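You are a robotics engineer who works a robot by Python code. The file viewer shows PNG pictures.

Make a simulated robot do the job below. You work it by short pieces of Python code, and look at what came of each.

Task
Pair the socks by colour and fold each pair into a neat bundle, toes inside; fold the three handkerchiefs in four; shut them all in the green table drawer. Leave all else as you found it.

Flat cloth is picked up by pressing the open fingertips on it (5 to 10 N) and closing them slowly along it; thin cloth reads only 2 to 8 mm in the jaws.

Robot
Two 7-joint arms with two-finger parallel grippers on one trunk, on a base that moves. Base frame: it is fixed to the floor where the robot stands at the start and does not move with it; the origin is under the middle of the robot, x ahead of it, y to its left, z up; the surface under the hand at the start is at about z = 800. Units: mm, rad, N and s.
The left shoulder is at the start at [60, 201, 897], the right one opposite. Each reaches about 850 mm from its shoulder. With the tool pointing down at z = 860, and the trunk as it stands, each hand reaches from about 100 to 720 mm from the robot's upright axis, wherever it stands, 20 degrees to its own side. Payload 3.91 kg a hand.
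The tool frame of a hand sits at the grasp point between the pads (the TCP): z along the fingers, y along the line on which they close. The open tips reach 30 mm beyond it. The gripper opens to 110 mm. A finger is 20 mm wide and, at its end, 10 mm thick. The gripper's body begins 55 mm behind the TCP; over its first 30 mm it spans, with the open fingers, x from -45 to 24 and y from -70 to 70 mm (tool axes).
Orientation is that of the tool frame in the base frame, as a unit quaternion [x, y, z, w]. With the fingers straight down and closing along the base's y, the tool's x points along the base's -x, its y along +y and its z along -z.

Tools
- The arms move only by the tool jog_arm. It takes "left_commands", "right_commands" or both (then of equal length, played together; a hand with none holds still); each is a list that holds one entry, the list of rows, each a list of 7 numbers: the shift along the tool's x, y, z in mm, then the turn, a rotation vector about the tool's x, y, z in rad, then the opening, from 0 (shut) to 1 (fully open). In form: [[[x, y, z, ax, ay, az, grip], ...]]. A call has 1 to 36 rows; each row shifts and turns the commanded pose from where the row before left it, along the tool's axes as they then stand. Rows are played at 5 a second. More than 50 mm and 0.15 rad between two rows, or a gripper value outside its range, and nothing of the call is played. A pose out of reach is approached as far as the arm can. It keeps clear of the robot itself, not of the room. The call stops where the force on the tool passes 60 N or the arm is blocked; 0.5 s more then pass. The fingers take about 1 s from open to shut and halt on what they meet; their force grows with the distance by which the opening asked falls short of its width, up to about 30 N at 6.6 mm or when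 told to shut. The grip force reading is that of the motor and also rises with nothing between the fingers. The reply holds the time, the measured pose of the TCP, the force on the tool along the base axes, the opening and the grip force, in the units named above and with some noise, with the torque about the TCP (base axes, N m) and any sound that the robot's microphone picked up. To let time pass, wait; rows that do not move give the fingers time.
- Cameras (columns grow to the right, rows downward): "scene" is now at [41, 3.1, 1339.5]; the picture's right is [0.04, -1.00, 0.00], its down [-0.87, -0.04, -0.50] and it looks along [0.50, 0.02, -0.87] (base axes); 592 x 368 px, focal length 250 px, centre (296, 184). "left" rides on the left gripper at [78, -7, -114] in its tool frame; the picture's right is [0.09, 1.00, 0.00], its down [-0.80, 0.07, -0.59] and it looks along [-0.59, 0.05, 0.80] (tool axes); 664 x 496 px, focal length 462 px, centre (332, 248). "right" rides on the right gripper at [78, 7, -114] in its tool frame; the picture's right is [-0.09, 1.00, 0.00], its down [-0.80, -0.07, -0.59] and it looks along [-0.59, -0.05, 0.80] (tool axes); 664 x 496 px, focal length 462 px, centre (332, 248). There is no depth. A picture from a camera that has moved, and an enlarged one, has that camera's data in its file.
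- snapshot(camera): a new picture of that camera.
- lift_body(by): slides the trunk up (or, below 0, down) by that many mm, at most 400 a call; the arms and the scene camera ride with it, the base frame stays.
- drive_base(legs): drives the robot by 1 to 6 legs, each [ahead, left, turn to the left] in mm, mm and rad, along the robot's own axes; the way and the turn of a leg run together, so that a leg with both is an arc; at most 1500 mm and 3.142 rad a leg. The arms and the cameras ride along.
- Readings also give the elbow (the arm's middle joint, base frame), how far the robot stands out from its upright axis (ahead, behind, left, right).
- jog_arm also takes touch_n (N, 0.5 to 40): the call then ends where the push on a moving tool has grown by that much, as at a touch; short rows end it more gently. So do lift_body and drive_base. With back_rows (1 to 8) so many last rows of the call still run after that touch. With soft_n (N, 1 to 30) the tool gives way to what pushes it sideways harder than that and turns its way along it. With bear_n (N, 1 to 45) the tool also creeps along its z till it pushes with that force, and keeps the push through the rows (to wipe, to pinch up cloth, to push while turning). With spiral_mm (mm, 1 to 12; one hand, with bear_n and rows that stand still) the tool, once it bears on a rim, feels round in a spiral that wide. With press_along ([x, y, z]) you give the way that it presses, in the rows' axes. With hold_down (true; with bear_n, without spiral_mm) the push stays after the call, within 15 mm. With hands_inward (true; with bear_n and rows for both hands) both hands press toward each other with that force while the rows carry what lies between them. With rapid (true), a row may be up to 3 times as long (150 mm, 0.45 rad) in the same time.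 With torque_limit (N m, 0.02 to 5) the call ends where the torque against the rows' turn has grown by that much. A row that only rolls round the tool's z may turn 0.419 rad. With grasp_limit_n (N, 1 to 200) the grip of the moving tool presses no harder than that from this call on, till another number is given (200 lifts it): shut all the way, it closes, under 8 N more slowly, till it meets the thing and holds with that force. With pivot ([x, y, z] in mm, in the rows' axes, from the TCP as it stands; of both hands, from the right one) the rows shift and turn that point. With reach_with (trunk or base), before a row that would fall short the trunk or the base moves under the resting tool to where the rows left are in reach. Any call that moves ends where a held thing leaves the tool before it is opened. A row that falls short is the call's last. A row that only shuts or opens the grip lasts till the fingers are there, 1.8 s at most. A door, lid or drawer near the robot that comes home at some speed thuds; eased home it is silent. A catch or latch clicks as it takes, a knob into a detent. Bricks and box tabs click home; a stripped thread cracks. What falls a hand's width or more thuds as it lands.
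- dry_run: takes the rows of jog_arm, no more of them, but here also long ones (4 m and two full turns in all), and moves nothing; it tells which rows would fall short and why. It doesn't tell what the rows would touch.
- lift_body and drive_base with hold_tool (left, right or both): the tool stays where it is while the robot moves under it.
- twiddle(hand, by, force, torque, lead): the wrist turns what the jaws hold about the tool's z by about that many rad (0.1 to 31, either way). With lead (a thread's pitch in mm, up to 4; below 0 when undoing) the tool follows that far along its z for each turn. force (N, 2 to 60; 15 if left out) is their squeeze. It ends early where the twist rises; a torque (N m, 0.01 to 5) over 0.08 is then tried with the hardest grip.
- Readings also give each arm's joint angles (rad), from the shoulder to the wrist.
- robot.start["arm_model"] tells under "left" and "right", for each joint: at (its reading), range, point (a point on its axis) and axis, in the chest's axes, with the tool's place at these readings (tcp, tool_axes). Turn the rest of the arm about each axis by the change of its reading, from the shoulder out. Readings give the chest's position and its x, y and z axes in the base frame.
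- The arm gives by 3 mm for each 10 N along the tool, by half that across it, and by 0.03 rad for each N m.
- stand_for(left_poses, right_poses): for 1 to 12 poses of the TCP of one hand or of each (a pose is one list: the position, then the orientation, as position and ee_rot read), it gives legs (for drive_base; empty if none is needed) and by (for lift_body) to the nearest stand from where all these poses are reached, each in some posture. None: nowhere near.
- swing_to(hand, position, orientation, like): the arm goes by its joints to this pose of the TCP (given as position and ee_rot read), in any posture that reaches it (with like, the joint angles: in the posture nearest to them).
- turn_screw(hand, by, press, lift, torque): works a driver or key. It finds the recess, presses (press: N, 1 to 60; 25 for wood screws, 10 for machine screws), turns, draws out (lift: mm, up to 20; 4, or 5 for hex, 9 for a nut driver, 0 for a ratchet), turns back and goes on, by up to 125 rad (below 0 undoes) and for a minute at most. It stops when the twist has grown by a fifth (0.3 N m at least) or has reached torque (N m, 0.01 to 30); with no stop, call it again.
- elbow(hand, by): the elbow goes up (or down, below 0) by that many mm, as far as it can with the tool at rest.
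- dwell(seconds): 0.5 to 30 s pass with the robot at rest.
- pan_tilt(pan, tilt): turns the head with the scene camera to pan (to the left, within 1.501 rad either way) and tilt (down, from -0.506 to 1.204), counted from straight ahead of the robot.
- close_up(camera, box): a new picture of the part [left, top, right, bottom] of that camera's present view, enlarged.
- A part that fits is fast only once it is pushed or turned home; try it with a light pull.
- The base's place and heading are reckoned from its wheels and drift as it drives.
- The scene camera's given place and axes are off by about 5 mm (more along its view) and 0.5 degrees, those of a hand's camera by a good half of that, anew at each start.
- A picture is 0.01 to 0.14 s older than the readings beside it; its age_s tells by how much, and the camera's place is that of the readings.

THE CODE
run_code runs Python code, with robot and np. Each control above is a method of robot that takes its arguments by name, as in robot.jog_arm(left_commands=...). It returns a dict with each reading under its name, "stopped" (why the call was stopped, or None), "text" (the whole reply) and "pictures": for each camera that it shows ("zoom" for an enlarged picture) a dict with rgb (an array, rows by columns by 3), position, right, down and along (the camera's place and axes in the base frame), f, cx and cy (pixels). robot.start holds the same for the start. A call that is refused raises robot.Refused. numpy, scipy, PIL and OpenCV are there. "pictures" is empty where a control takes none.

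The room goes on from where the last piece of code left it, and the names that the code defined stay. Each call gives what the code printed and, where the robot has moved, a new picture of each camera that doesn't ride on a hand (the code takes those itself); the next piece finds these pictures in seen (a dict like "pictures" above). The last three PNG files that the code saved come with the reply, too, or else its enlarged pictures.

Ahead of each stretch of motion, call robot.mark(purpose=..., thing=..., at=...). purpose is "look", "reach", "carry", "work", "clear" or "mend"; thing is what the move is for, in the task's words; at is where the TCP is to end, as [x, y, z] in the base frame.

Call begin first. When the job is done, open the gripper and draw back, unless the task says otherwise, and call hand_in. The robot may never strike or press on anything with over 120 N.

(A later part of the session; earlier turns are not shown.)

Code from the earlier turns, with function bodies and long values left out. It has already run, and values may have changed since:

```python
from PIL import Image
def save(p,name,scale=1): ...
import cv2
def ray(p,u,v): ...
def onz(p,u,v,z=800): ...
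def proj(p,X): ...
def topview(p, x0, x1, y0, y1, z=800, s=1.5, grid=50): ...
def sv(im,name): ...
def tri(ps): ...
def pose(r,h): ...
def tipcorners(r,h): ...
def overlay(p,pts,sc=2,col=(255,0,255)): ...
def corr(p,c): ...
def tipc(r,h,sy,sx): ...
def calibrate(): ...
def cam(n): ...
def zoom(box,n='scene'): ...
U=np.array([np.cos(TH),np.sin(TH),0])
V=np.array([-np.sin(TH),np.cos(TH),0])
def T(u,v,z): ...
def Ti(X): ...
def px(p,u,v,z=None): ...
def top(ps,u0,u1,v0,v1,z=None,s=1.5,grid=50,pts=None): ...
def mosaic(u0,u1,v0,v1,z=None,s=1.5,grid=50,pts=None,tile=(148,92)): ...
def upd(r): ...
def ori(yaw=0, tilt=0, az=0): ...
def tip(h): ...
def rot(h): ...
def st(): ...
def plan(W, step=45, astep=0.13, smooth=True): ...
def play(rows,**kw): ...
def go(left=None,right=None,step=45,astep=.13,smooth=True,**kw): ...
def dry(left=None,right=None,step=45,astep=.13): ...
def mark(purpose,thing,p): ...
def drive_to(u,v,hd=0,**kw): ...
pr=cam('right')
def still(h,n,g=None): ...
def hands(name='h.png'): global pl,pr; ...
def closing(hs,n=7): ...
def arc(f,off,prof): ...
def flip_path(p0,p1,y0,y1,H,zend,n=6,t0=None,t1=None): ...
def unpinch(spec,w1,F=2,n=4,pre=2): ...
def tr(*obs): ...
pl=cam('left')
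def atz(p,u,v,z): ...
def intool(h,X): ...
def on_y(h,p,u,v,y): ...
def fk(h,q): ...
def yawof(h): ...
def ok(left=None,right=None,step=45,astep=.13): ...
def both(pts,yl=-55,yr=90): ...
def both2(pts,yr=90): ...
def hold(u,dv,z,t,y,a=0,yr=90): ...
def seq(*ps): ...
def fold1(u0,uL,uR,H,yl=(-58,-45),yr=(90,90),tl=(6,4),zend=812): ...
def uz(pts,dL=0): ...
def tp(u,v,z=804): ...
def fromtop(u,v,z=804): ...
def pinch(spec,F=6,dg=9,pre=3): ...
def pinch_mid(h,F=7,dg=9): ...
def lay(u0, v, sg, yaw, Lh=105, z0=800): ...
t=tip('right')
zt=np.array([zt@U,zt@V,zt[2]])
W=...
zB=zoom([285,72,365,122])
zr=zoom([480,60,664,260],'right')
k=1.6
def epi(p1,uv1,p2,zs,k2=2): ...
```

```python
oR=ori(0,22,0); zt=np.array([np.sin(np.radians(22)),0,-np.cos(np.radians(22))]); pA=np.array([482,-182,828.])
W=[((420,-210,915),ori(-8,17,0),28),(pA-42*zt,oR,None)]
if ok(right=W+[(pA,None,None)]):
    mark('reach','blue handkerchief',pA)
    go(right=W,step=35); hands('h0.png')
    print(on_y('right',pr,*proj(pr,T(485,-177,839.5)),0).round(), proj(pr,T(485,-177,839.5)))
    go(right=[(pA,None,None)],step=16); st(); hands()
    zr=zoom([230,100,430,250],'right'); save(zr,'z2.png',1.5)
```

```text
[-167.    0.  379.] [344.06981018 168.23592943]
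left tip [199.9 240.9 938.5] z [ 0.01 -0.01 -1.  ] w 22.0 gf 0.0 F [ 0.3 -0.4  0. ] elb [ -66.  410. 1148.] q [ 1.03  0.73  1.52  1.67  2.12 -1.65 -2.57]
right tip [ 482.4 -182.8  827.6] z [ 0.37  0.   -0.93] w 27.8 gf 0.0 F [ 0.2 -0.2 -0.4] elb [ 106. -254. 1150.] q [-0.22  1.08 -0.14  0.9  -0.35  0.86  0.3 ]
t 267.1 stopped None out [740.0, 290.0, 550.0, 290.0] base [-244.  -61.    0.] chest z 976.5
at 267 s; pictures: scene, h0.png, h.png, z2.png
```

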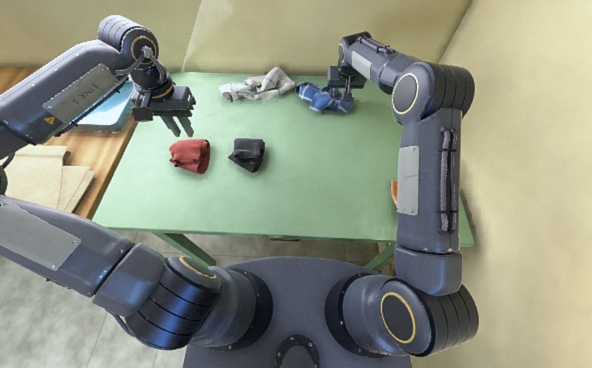

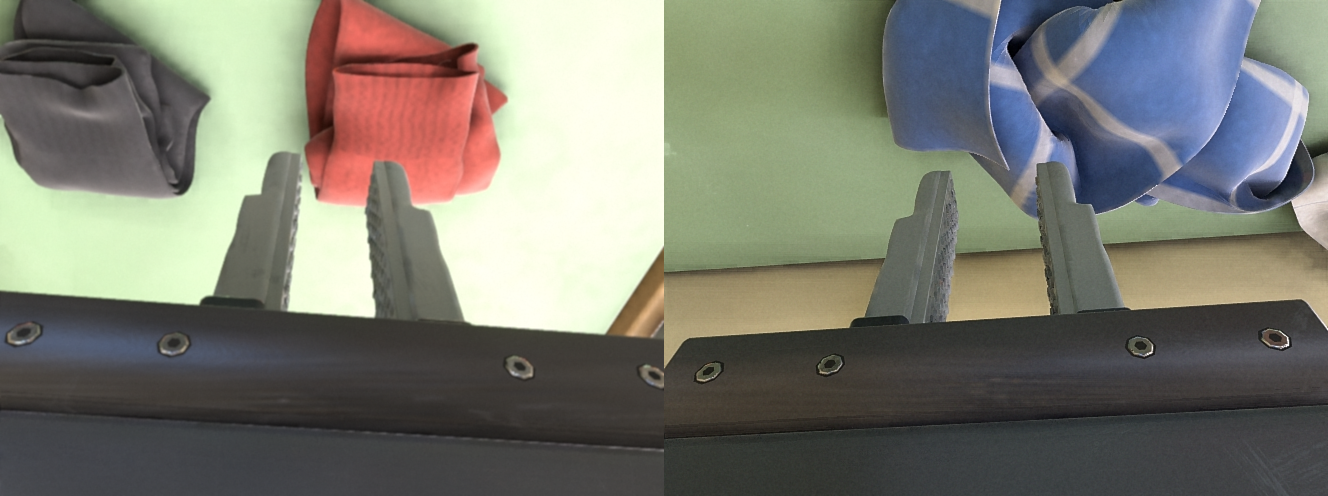

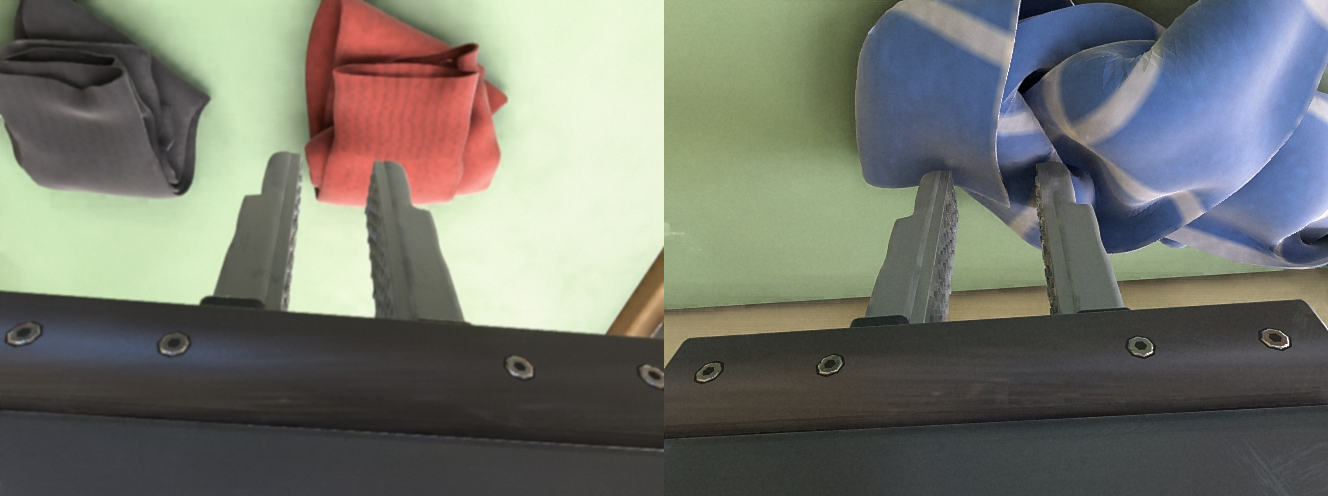

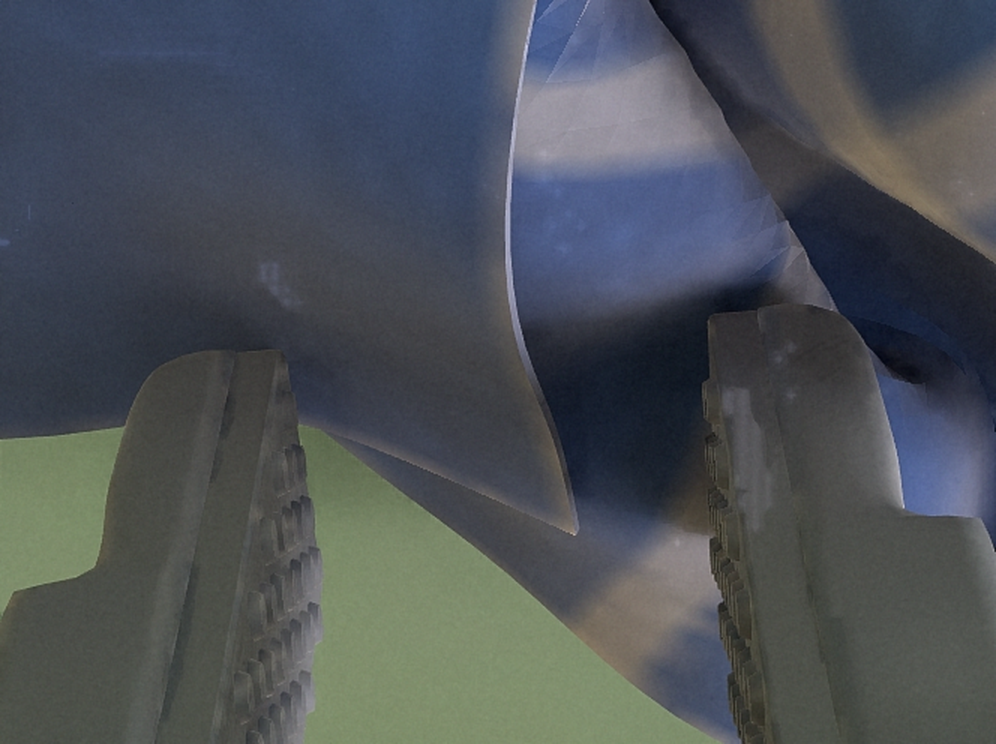

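```python
st()
hands('h.png')
```

```text
left tip [199.9 240.9 938.5] z [ 0.01 -0.01 -1.  ] w 22.0 gf 0.0 F [ 0.3 -0.4  0. ] elb [ -66.  410. 1148.] q [ 1.03  0.73  1.52  1.67  2.12 -1.65 -2.57]
right tip [ 482.4 -182.8  827.6] z [ 0.37  0.   -0.93] w 27.8 gf 0.0 F [ 0.2 -0.2 -0.4] elb [ 106. -254. 1150.] q [-0.22  1.08 -0.14  0.9  -0.35  0.86  0.3 ]
t 267.1 stopped None out [740.0, 290.0, 550.0, 290.0] base [-244.  -61.    0.] chest z 976.5
at 267 s; pictures: h.png
```

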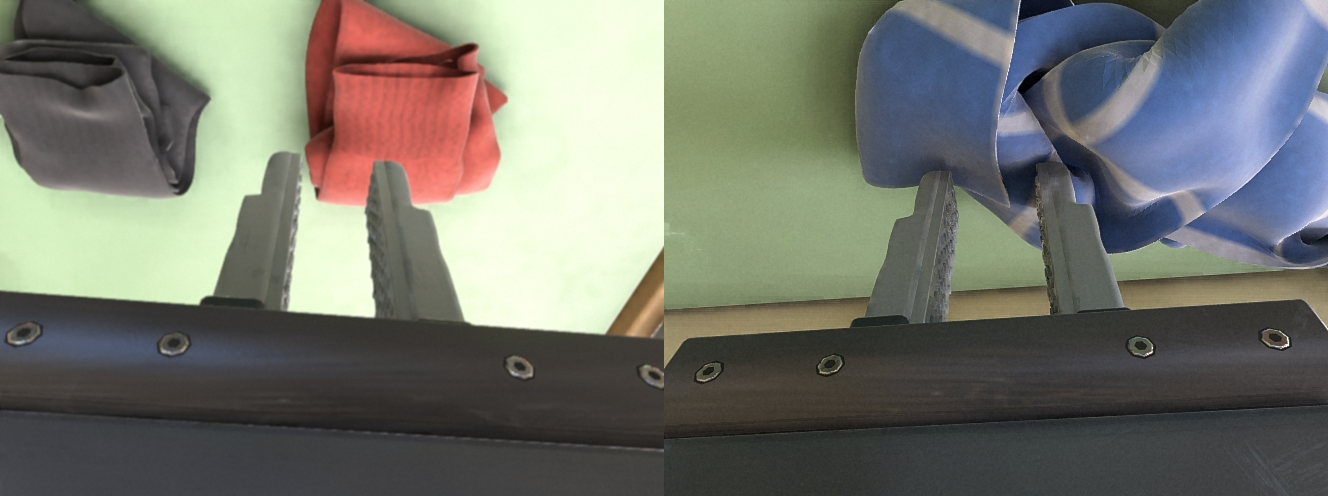

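```python
mark('reach','blue handkerchief',tip('right'))
go(right=[(None,None,16,2),(None,None,0,2),(None,None,0,1)]); st(); hands('h.png')
z=zoom([250,100,450,250],'right'); save(z,'z.png')
```

```text
left tip [199.9 240.9 938.4] z [ 0.01 -0.01 -1.  ] w 22.0 gf 0.1 F [ 0.4 -0.3  0. ] elb [ -66.  410. 1148.] q [ 1.03  0.73  1.52  1.67  2.12 -1.65 -2.57]
right tip [ 482.7 -182.2  827.7] z [ 0.37 -0.   -0.93] w 2.2 gf 29.5 F [ 0.5  0.1 -0.2] elb [ 107. -253. 1150.] q [-0.23  1.08 -0.14  0.9  -0.35  0.87  0.3 ]
t 269.6 stopped None out [740.0, 290.0, 550.0, 290.0] base [-244.  -61.    0.] chest z 976.4
at 270 s; pictures: scene, h.png, z.png
```

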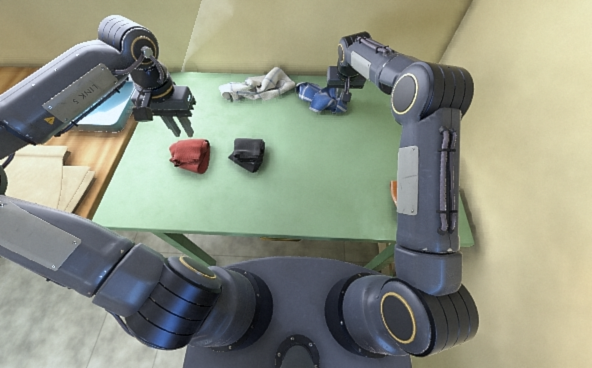

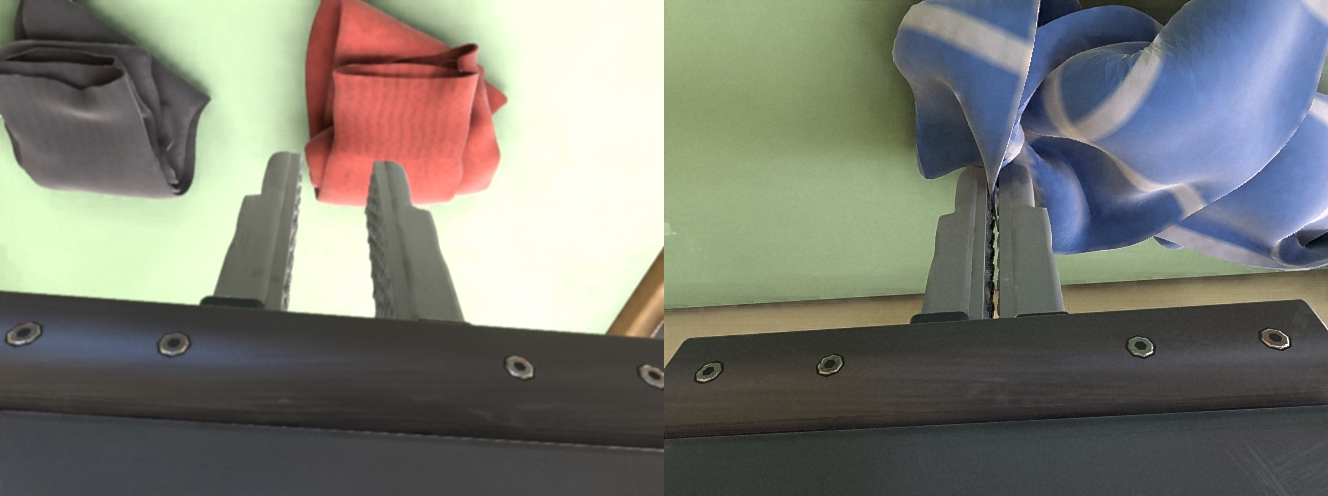

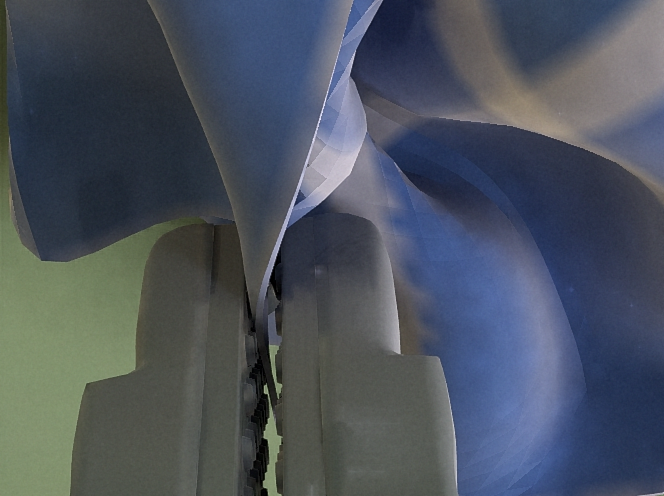

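```python
W=[((470,-182,880),ori(0,22,0),None),((420,-180,980),ori(-15,25,0),None)]
if ok(right=W):
    mark('carry','blue handkerchief',W[-1][0]); go(right=W); st(); hands('h.png')
    z=zoom([220,60,480,255],'right'); save(z,'z.png')
```

```text
left tip [199.9 240.9 938.5] z [ 0.01 -0.01 -1.  ] w 22.0 gf 0.0 F [ 0.2 -0.3  0.1] elb [ -66.  410. 1148.] q [ 1.03  0.73  1.52  1.66  2.11 -1.65 -2.57]
right tip [ 419.7 -182.1  980.6] z [ 0.42 -0.   -0.91] w 2.2 gf 29.9 F [ 0.7 -0.1 -0.4] elb [  21. -265. 1246.] q [-0.41  0.72 -0.22  1.11 -0.34  0.99  0.59]
t 271.9 stopped None out [670.0, 290.0, 550.0, 290.0] base [-244.  -61.    0.] chest z 976.4
at 272 s; pictures: scene, h.png, z.png
```

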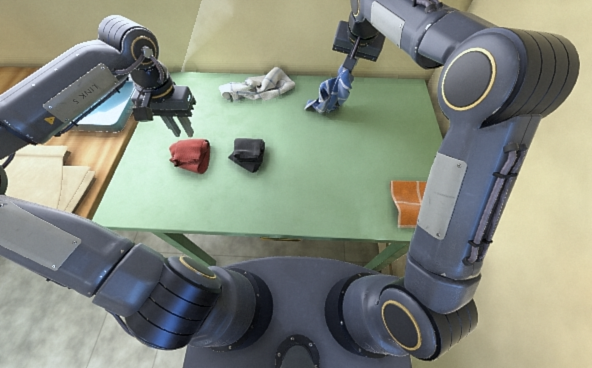

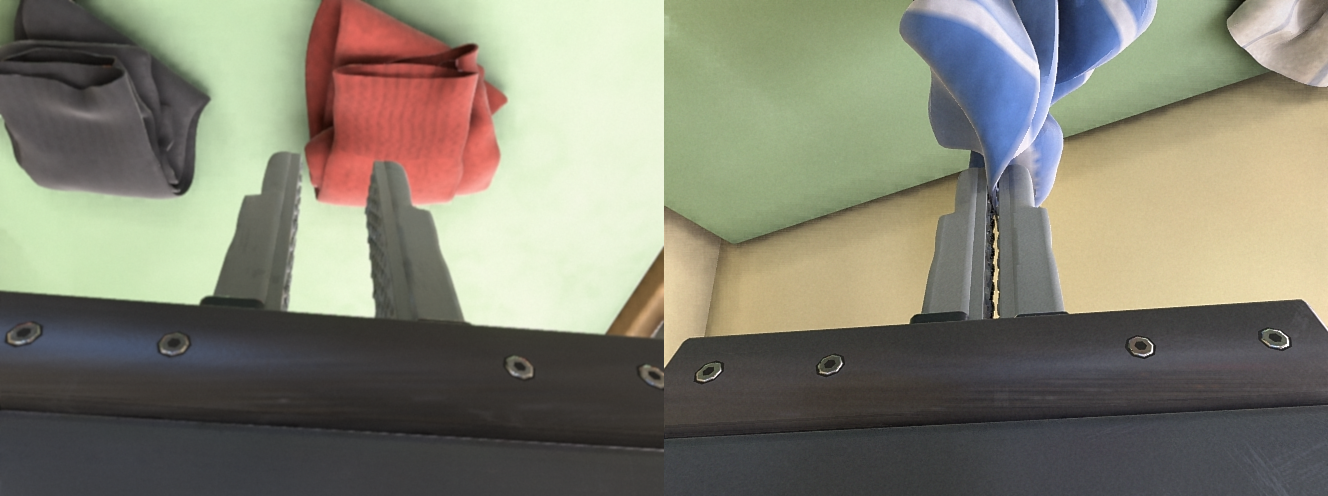

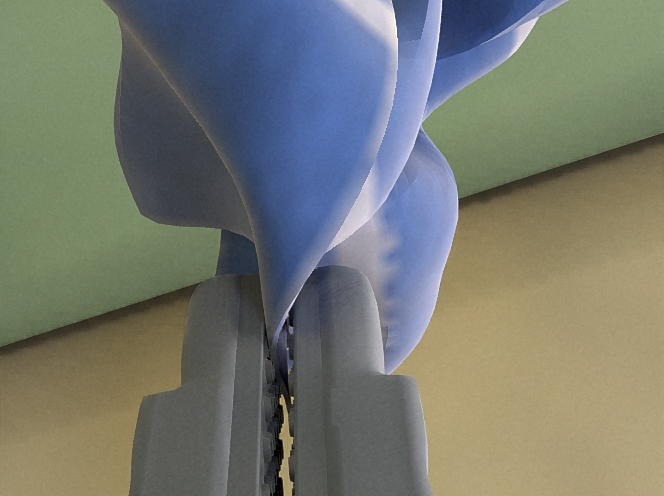

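```python
z=zoom([290,30,400,125]); save(z,'z.png',1.5)
print(z['rgb'].shape)
```

```text
(368, 592, 3)
at 272 s; pictures: z.png
```

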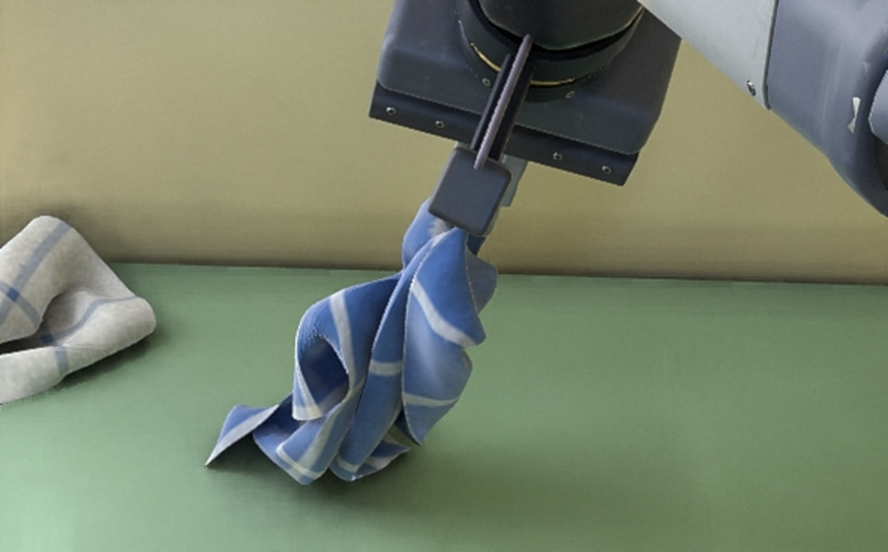

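```python
for W in ([((330,-175,1090),ori(-40,28,15),None),((230,-170,1190),ori(-70,30,30),None)],):
    if ok(right=W):
        mark('carry','blue handkerchief',W[-1][0]); go(right=W); st(); hands('h.png')
        z=zoom([260,20,460,200]); save(z,'z.png',1.5); break
```

```text
left tip [199.8 240.6 938.6] z [ 0.01 -0.01 -1.  ] w 22.0 gf 0.0 F [ 0.1 -0.3  0.4] elb [ -65.  410. 1148.] q [ 1.03  0.73  1.52  1.66  2.11 -1.65 -2.57]
right tip [ 228.8 -171.3 1189.2] z [ 0.43  0.25 -0.86] w 2.2 gf 30.5 F [ 0.6 -0.2 -0.9] elb [-150. -347. 1302.] q [-0.74  0.13 -0.28  1.29 -0.22  1.35  1.62]
t 274.5 stopped None out [490.0, 290.0, 550.0, 360.0] base [-244.  -61.    0.] chest z 976.4
at 275 s; pictures: scene, h.png, z.png
```

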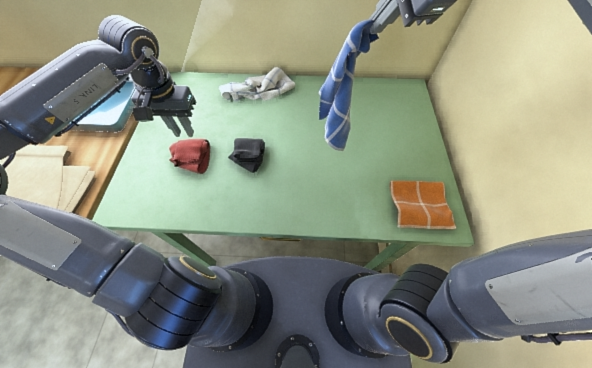

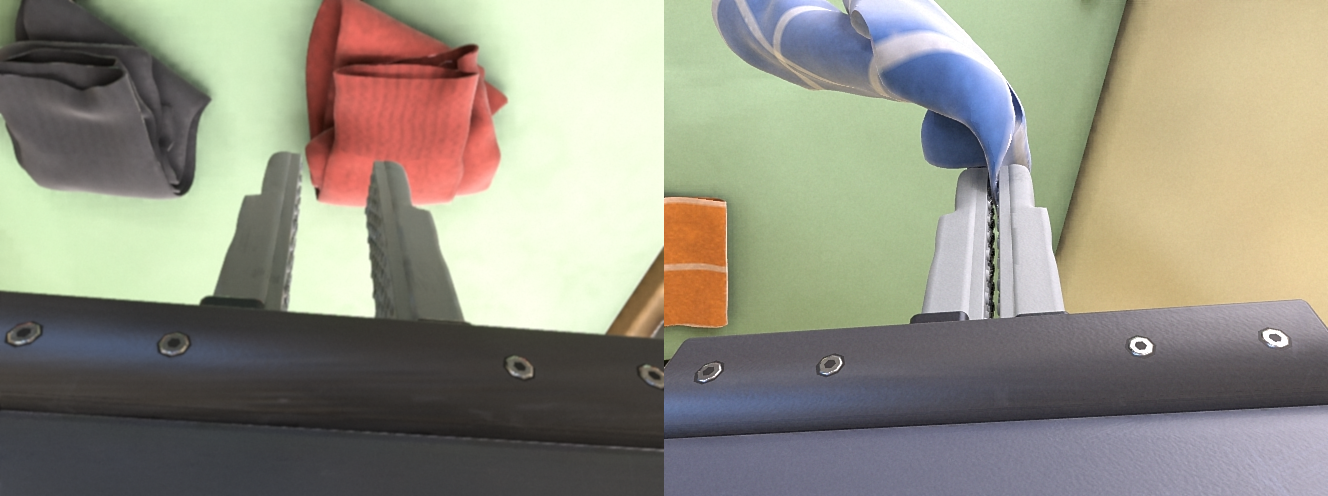

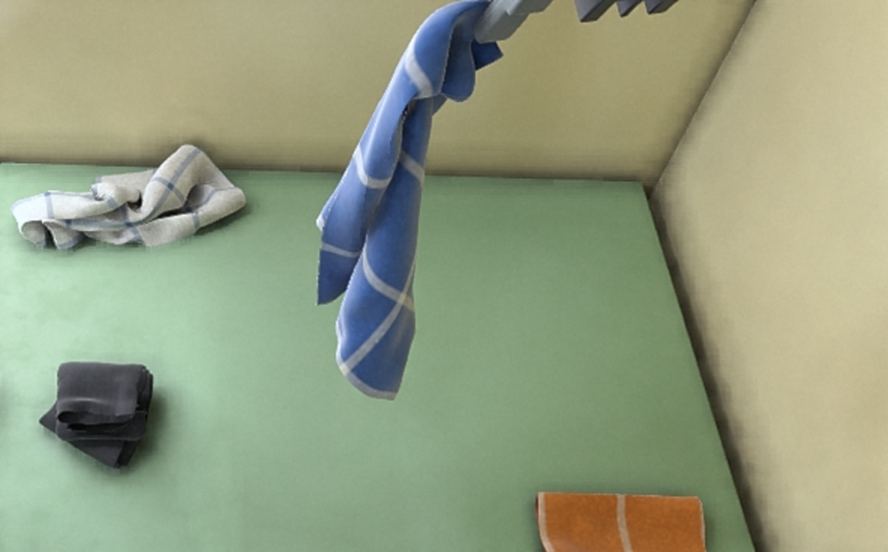

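```python
z1=zoom([335,0,415,60]); z2=zoom([295,70,385,160]); z3=zoom([200,20,420,230],'right')
save(z1,'z1.png',1.5); save(z2,'z2.png',1.5); save(z3,'z3.png',1.2)
```

```text
at 277 s; pictures: z1.png, z2.png, z3.png
```

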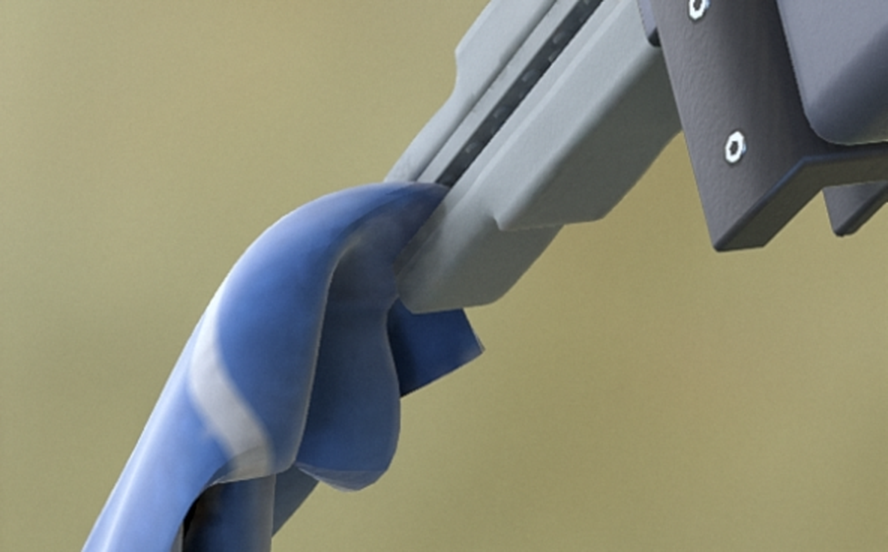

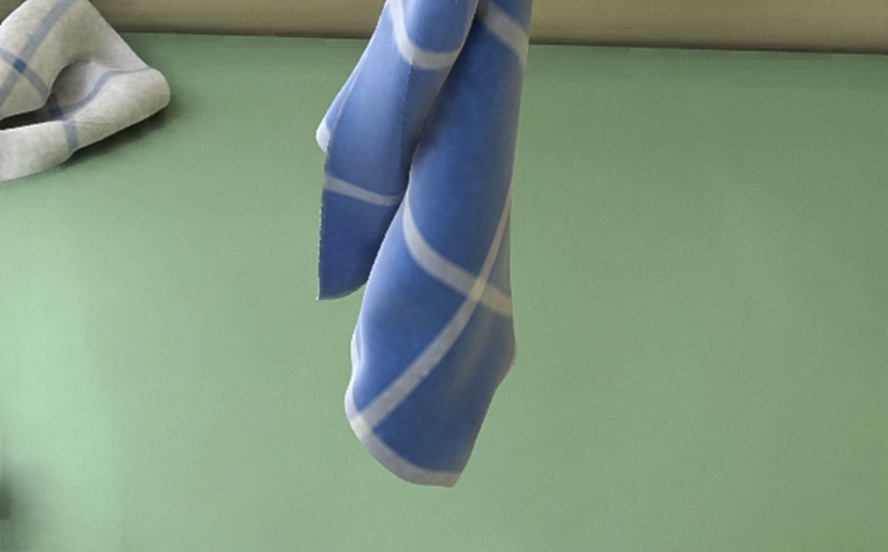

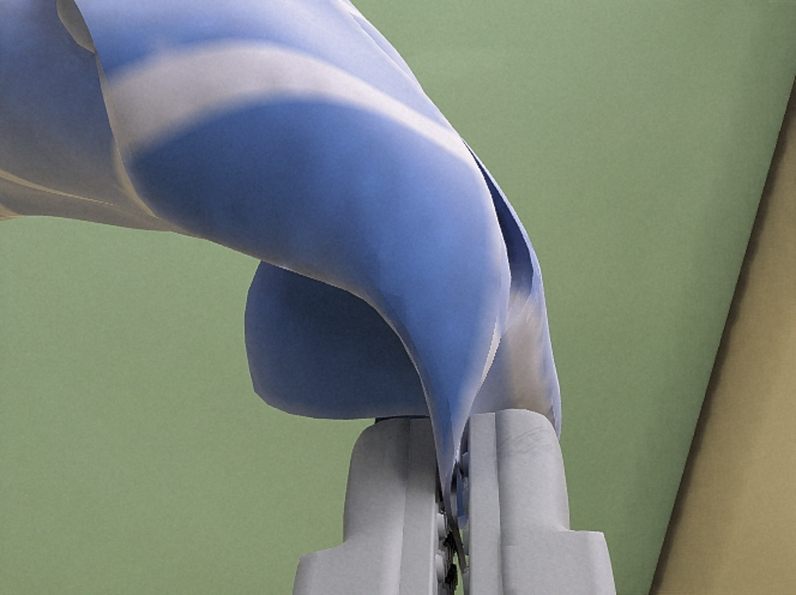

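```python
for zz in (960,940,920,900): print(px(z2,318/1.5,298/1.5,zz).round(), px(z2,450/1.5,485/1.5,zz-60).round())
```

```text
[243. -97. 960.] [ 195. -158.  900.]
[262. -99. 940.] [ 211. -162.  880.]
[ 282. -101.  920.] [ 226. -166.  860.]
[ 301. -103.  900.] [ 242. -170.  840.]
at 277 s; pictures: none, as the robot has not moved
```

```python
def swing(h,tp,Rq,like):
    p=T(*tp)-Rq.apply([0,0,30])
    return upd(robot.swing_to(hand=h,position=[float(x) for x in p],orientation=[float(x) for x in Rq.as_quat()],like=[float(x) for x in like]))
mark('reach','blue handkerchief',(165,20,975))
try:
    r=swing('left',(165,20,975),ori(-55,60,-55),[-0.45,-0.2,-0.46,2.37,0.93,0.58,-1.8]); print(r['text'][:200])
except Exception as e: print(e)
st(); hands('h.png'); z2=zoom([295,70,385,160]); save(z2,'z2.png',1.5)
```

```text
time_s: 280.1
left_position: [481.9, 92.1, 990.2]
left_ee_rot: [0.446, 0.743, -0.259, 0.428]
left_ft_force: [-0.8, 0.0, -0.6]
left_ft_torque: [-0.07, -0.07, 0.06]
left_grip_width: 22.0
left_gripper_fo
left tip [164.6  19.5 975.2] z [ 0.5  -0.71 -0.5 ] w 22.0 gf 0.0 F [-0.8  0.  -0.6] elb [-180.  258. 1294.] q [-0.06  0.   -0.07  2.32  1.22  0.56 -2.07]
right tip [ 229.5 -171.8 1189. ] z [ 0.43  0.25 -0.87] w 2.2 gf 30.0 F [ 0.6 -0.3 -0.8] elb [-149. -346. 1302.] q [-0.74  0.14 -0.28  1.29 -0.22  1.35  1.61]
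t 280.1 stopped None out [490.0, 290.0, 380.0, 360.0] base [-244.  -61.    0.] chest z 976.5
at 280 s; pictures: scene, h.png, z2.png
```

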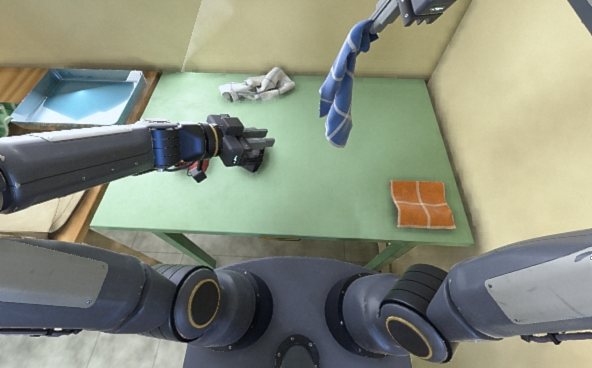

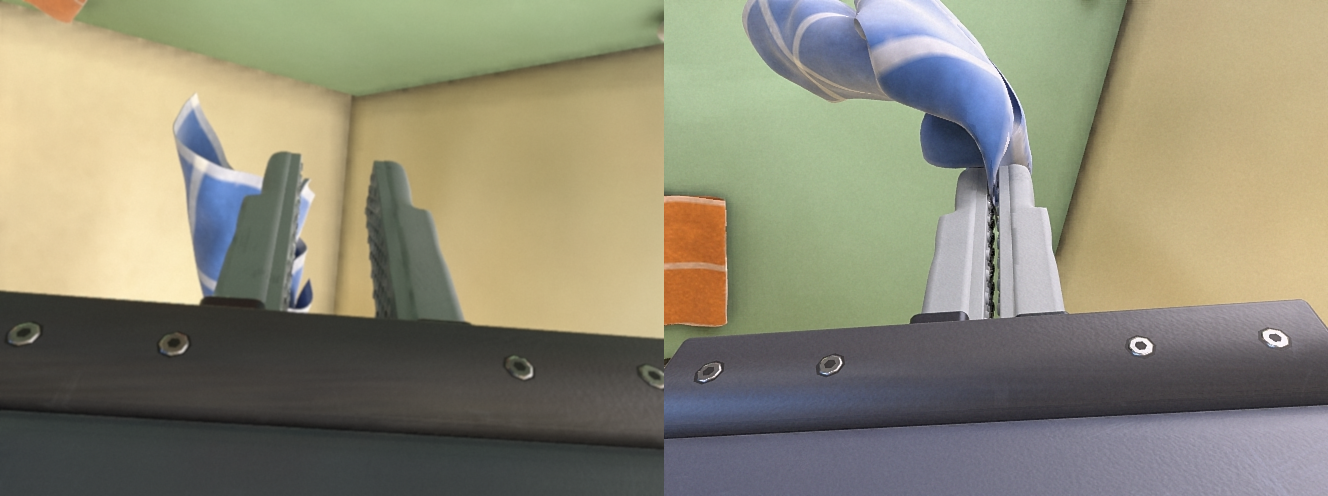

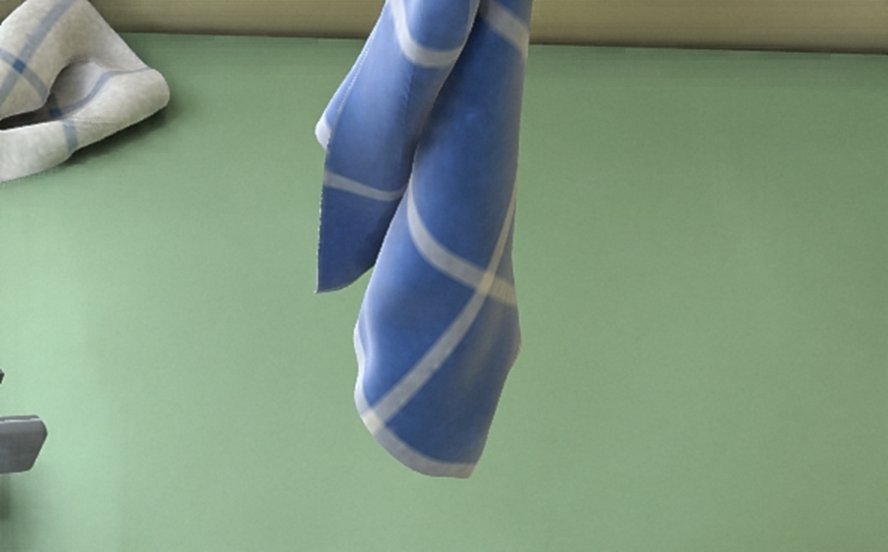

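```python
zl=zoom([150,80,400,320],'left'); save(zl,'zl.png',1.3)
z2=zoom([295,70,385,160]); save(z2,'z2.png',1.5)
epi(z2,(317/1.5,291/1.5),pl,[980,960,940,920,900],1)
```

```text
[227. -96. 980.] [300. 192.]
   [247. -97. 960.] [326. 162.]
   [266. -99. 940.] [351. 135.]
   [ 286. -101.  920.] [373. 110.]
   [ 306. -103.  900.] [394.  86.]
at 280 s; pictures: zl.png, z2.png
```

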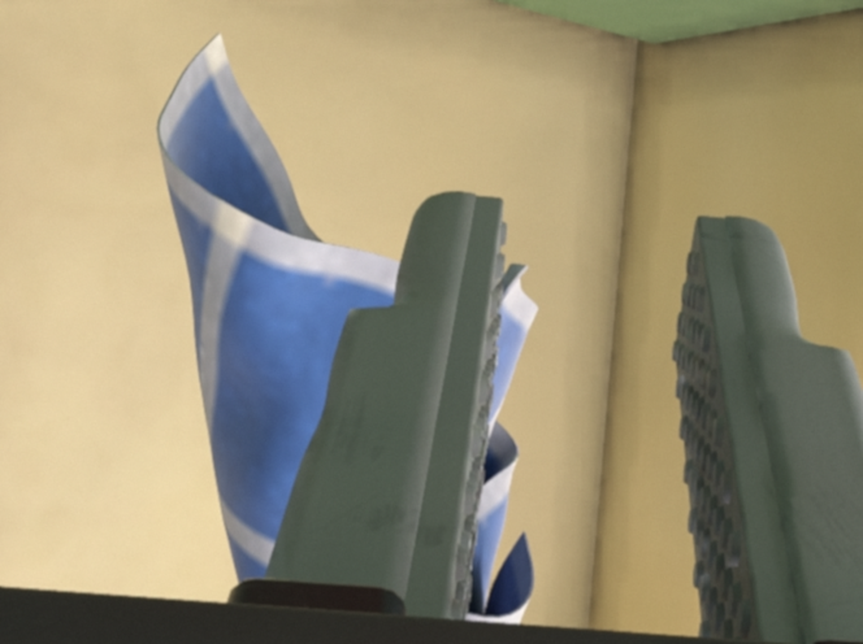

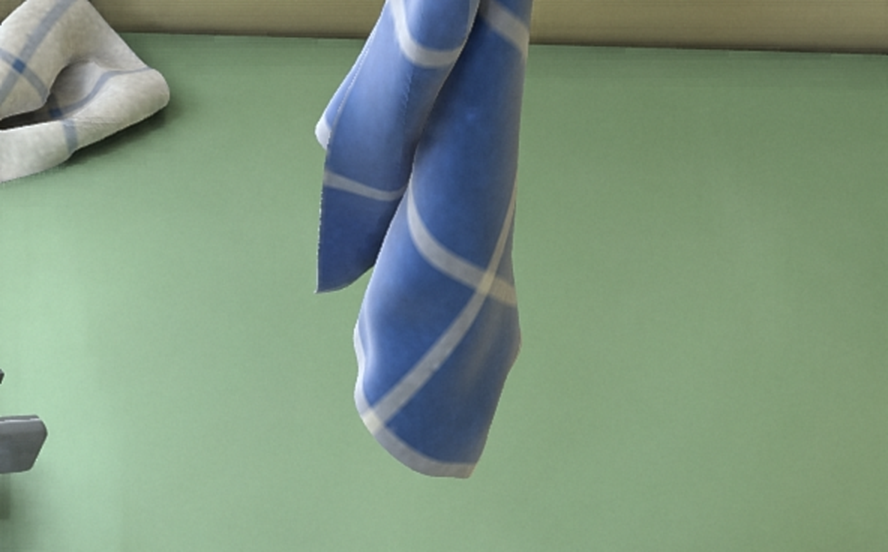

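```python
print(tr((z2,317/1.5,291/1.5),(zl,522/1.3,265/1.3)), tr((z2,317/1.5,291/1.5),(zl,538/1.3,308/1.3)))
print(tr((z2,470/1.5,475/1.5),(zl,219/1.3,35/1.3)))
print(tr((z2,372/1.5,420/1.5),(zl,232/1.3,225/1.3)))
print('stripe edge',tr((z2,325/1.5,178/1.5),(zl,515/1.3,465/1.3)), tr((z2,320/1.5,132/1.5),(zl,515/1.3,465/1.3)))
epi(z2,(325/1.5,178/1.5),zl,[1060,1040,1020,1000],1.3)
epi(z2,(372/1.5,266/1.5),zl,[1000,980,960,940],1.3)
epi(z2,(320/1.5,132/1.5),zl,[1060,1040,1020,1000],1.3)
```

```text
(array([234.3, -96.5, 971.7]), [array([0.4, 1. ]), array([1.6, 1.5])]) (array([233.4, -94. , 978.5]), [array([-2.9, -6.2]), array([-10. ,  -8.9])])
(array([ 184.4, -162.3,  921.2]), [array([-0.1, -0.5]), array([-0.8, -0.7])])
(array([ 172.1, -116.5,  968.7]), [array([-0., -0.]), array([-0., -0.])])
stripe edge (array([ 239.9,  -97.2, 1020.6]), [array([3. , 5.9]), array([8.6, 7.9])]) (array([ 247.8,  -98.5, 1026.4]), [array([ 9.3, 18.6]), array([25.3, 24.8])])
   [ 200.  -91. 1060.] [379. 660.]
   [ 223.  -94. 1040.] [468. 562.]
   [ 245.  -96. 1020.] [548. 473.]
   [ 268.  -98. 1000.] [622. 392.]
   [ 221. -115. 1000.] [425. 380.]
   [ 241. -118.  980.] [496. 301.]
   [ 261. -120.  960.] [561. 228.]
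   [ 282. -123.  940.] [621. 161.]
   [ 223.  -90. 1060.] [470. 651.]
   [ 247.  -92. 1040.] [555. 558.]
   [ 270.  -94. 1020.] [632. 473.]
   [ 294.  -96. 1000.] [703. 395.]
at 280 s; pictures: none, as the robot has not moved
```

```python
def epd(p1,uv,p2,ds,k2):
    o,d=ray(p1,*uv); d=d/np.linalg.norm(d)
    return [(Ti(o+d*s).round(),(proj(p2,o+d*s)*k2).round()) for s in ds]
im=np.array(Image.open('z2.png'))
for i,uv in enumerate([(538,308),(522,265),(515,465),(525,535),(520,610),(395,275),(160,130),(500,285)]):
    L=epd(zl,(uv[0]/1.3,uv[1]/1.3),z2,np.arange(240,400,20),1.5)
    col=[(255,0,0),(255,255,0),(255,0,255),(0,255,255),(255,128,0),(0,0,0),(255,255,255),(0,100,0)][i]
    pts=np.array([l[1] for l in L]).astype(np.int32)
    cv2.polylines(im,[pts],False,col,1)
    for p_ in pts: cv2.circle(im,tuple(int(x) for x in p_),2,col,-1)
    print(uv,[tuple(l[0]) for l in L[1:6]])
sv(im,'e.png')
```

```text
(538, 308) [(np.float64(220.0), np.float64(-70.0), np.float64(981.0)), (np.float64(232.0), np.float64(-86.0), np.float64(981.0)), (np.float64(243.0), np.float64(-103.0), np.float64(981.0)), (np.float64(255.0), np.float64(-119.0), np.float64(981.0)), (np.float64(267.0), np.float64(-135.0), np.float64(981.0))]
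(522, 265) [(np.float64(217.0), np.float64(-72.0), np.float64(972.0)), (np.float64(228.0), np.float64(-89.0), np.float64(972.0)), (np.float64(240.0), np.float64(-105.0), np.float64(971.0)), (np.float64(251.0), np.float64(-122.0), np.float64(970.0)), (np.float64(262.0), np.float64(-138.0), np.float64(970.0))]
(515, 465) [(np.float64(217.0), np.float64(-70.0), np.float64(1014.0)), (np.float64(229.0), np.float64(-86.0), np.float64(1016.0)), (np.float64(240.0), np.float64(-102.0), np.float64(1019.0)), (np.float64(251.0), np.float64(-118.0), np.float64(1021.0)), (np.float64(263.0), np.float64(-135.0), np.float64(1024.0))]
(525, 535) [(np.float64(219.0), np.float64(-66.0), np.float64(1028.0)), (np.float64(230.0), np.float64(-82.0), np.float64(1032.0)), (np.float64(241.0), np.float64(-98.0), np.float64(1035.0)), (np.float64(253.0), np.float64(-114.0), np.float64(1039.0)), (np.float64(264.0), np.float64(-130.0), np.float64(1043.0))]
(520, 610) [(np.float64(217.0), np.float64(-63.0), np.float64(1043.0)), (np.float64(228.0), np.float64(-79.0), np.float64(1048.0)), (np.float64(239.0), np.float64(-95.0), np.float64(1053.0)), (np.float64(251.0), np.float64(-110.0), np.float64(1058.0)), (np.float64(262.0), np.float64(-126.0), np.float64(1063.0))]
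(395, 275) [(np.float64(195.0), np.float64(-86.0), np.float64(977.0)), (np.float64(205.0), np.float64(-103.0), np.float64(976.0)), (np.float64(214.0), np.float64(-121.0), np.float64(976.0)), (np.float64(224.0), np.float64(-138.0), np.float64(976.0)), (np.float64(234.0), np.float64(-156.0), np.float64(975.0))]
(160, 130) [(np.float64(152.0), np.float64(-103.0), np.float64(953.0)), (np.float64(158.0), np.float64(-122.0), np.float64(951.0)), (np.float64(164.0), np.float64(-141.0), np.float64(949.0)), (np.float64(171.0), np.float64(-160.0), np.float64(946.0)), (np.float64(177.0), np.float64(-179.0), np.float64(944.0))]
(500, 285) [(np.float64(213.0), np.float64(-75.0), np.float64(977.0)), (np.float64(225.0), np.float64(-91.0), np.float64(976.0)), (np.float64(236.0), np.float64(-108.0), np.float64(976.0)), (np.float64(247.0), np.float64(-125.0), np.float64(976.0)), (np.float64(258.0), np.float64(-141.0), np.float64(976.0))]
at 280 s; pictures: e.png
```

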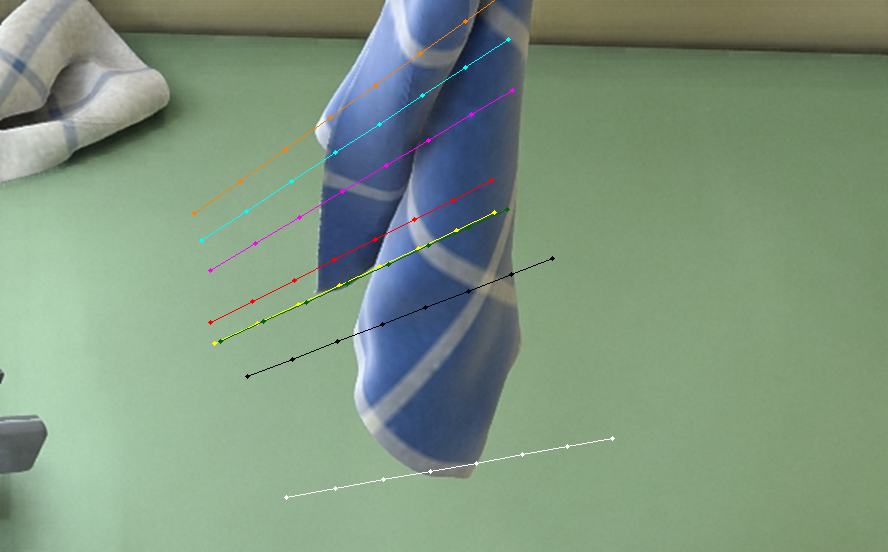

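```python
W=[((215,-30,1005),ori(-72,60,-72),60)]
if ok(left=W):
    mark('reach','blue handkerchief',W[-1][0]); go(left=W); st(); hands('h.png')
    zl=zoom([190,60,480,320],'left'); save(zl,'zl.png',1.3)
    z2=zoom([295,60,385,150]); save(z2,'z2.png',1.5)
```

```text
left tip [ 214.5  -30.4 1004.8] z [ 0.26 -0.82 -0.5 ] w 60.2 gf 0.0 F [-0.5 -0.1 -0.6] elb [-101.  246. 1288.] q [-0.12  0.24 -0.03  1.95  0.94  0.8  -1.86]
right tip [ 229.  -171.8 1189.2] z [ 0.43  0.25 -0.87] w 2.2 gf 29.3 F [ 0.4 -0.4 -0.9] elb [-149. -346. 1302.] q [-0.74  0.14 -0.28  1.29 -0.22  1.35  1.61]
t 281.3 stopped None out [500.0, 290.0, 370.0, 360.0] base [-244.  -61.    0.] chest z 976.5
at 281 s; pictures: scene, h.png, zl.png, z2.png
```

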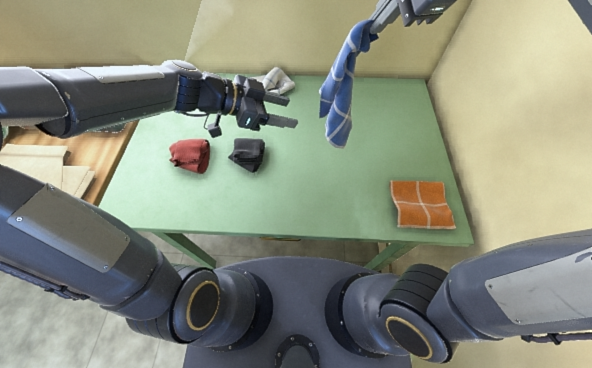

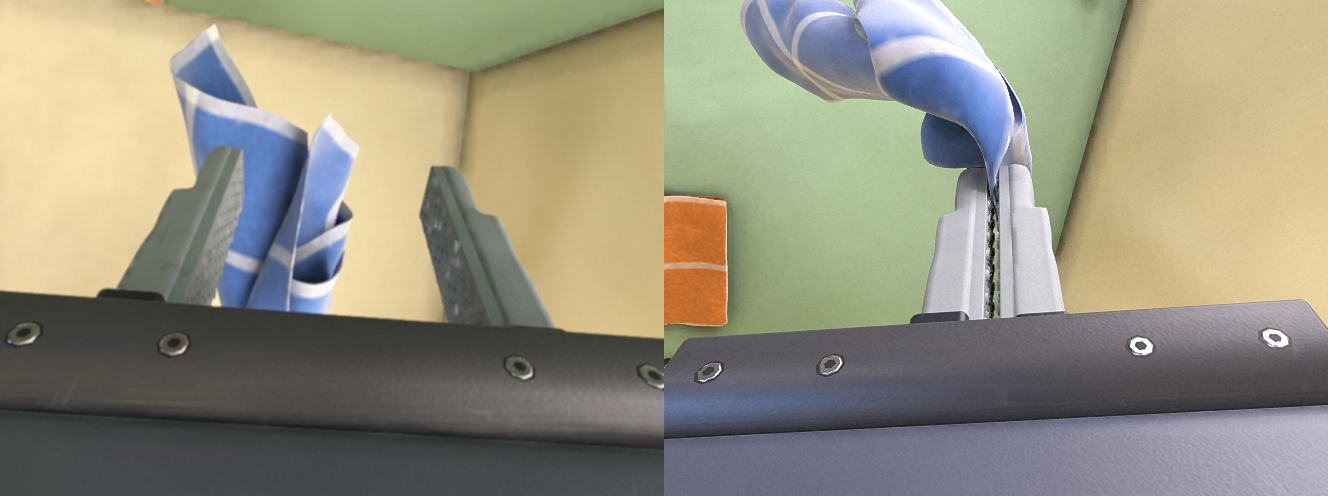

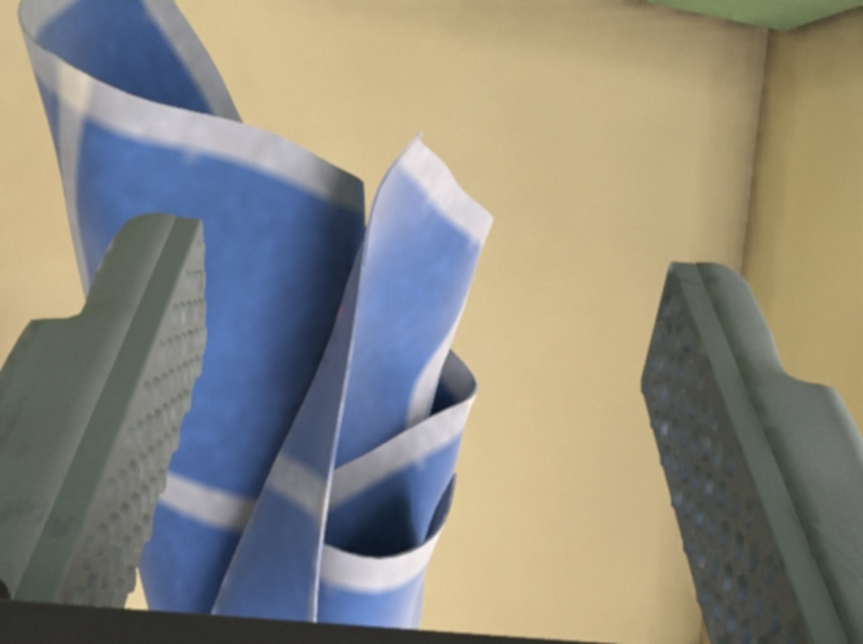

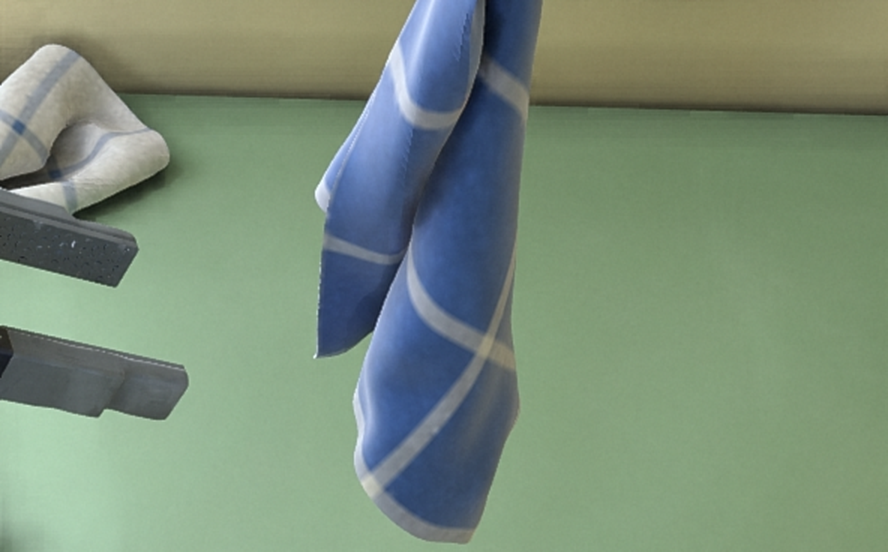

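```python
C=tr((z2,316/1.5,357/1.5),(zl,420/1.3,135/1.3)); print(C)
S=tr((z2,324/1.5,243/1.5),(zl,328/1.3,500/1.3)); print(S)
for uv in [(492,218),(460,185),(365,230)]:
    print(uv,[(tuple(map(int,a)),tuple(map(int,b))) for a,b in epd(zl,(uv[0]/1.3,uv[1]/1.3),z2,np.arange(210,280,10),1.5)])
print(tr((z2,375/1.5,485/1.5),(zl,72/1.3,95/1.3)))
```

```text
(array([233.9, -95.9, 971.6]), [array([-0.1, -1.3]), array([-2. , -2.4])])
(array([ 219.9,  -92.9, 1041.7]), [array([-0.3, -1.1]), array([-1.5, -1.7])])
(492, 218) [((243, -77, 988), (272, 307)), ((247, -87, 987), (295, 302)), ((251, -96, 986), (318, 298)), ((254, -105, 985), (340, 293)), ((258, -114, 984), (363, 289)), ((262, -123, 983), (385, 284)), ((266, -132, 982), (407, 280))]
(460, 185) [((237, -79, 983), (275, 328)), ((240, -88, 982), (299, 324)), ((244, -98, 980), (321, 321)), ((248, -107, 979), (344, 317)), ((251, -116, 978), (367, 313)), ((255, -125, 976), (389, 310)), ((259, -134, 975), (411, 306))]
(365, 230) [((222, -85, 992), (293, 340)), ((225, -95, 991), (318, 337)), ((228, -105, 990), (342, 333)), ((230, -114, 989), (366, 330)), ((233, -124, 988), (390, 327)), ((236, -133, 987), (414, 323)), ((239, -143, 987), (438, 320))]
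(array([ 171.5, -117.7,  969.3]), [array([ 0.2, -1.8]), array([-3.3, -3.3])])
at 281 s; pictures: none, as the robot has not moved
```

```python
Rq=ori(-72,74,-72); zt=Ti(T(0,0,0)+Rq.apply([0,0,1]))-Ti(T(0,0,0)); g=np.array([233,-108,983.])
W=[(g-zt*40,Rq,28),(g,Rq,28,3)]
if ok(left=W):
    mark('reach','blue handkerchief',g); go(left=W); st(); hands('h.png')
    zl=zoom([220,80,440,260],'left'); save(zl,'zl.png',1.2)
    z2=zoom([285,70,375,150]); save(z2,'z2.png',1.5)
```

```text
left tip [ 234.5 -108.2  982.9] z [ 0.3  -0.91 -0.28] w 28.3 gf 0.1 F [-0.9  0.1 -1. ] elb [ -26.  236. 1261.] q [-0.06  0.48  0.13  2.    1.52  0.72 -2.42]
right tip [ 229.3 -172.  1189. ] z [ 0.43  0.25 -0.87] w 2.2 gf 30.3 F [ 0.7 -0.2 -0.9] elb [-149. -346. 1302.] q [-0.74  0.14 -0.28  1.29 -0.22  1.35  1.61]
t 283.0 stopped None out [510.0, 290.0, 360.0, 360.0] base [-244.  -61.    0.] chest z 976.5
at 284 s; pictures: scene, h.png, zl.png, z2.png
```

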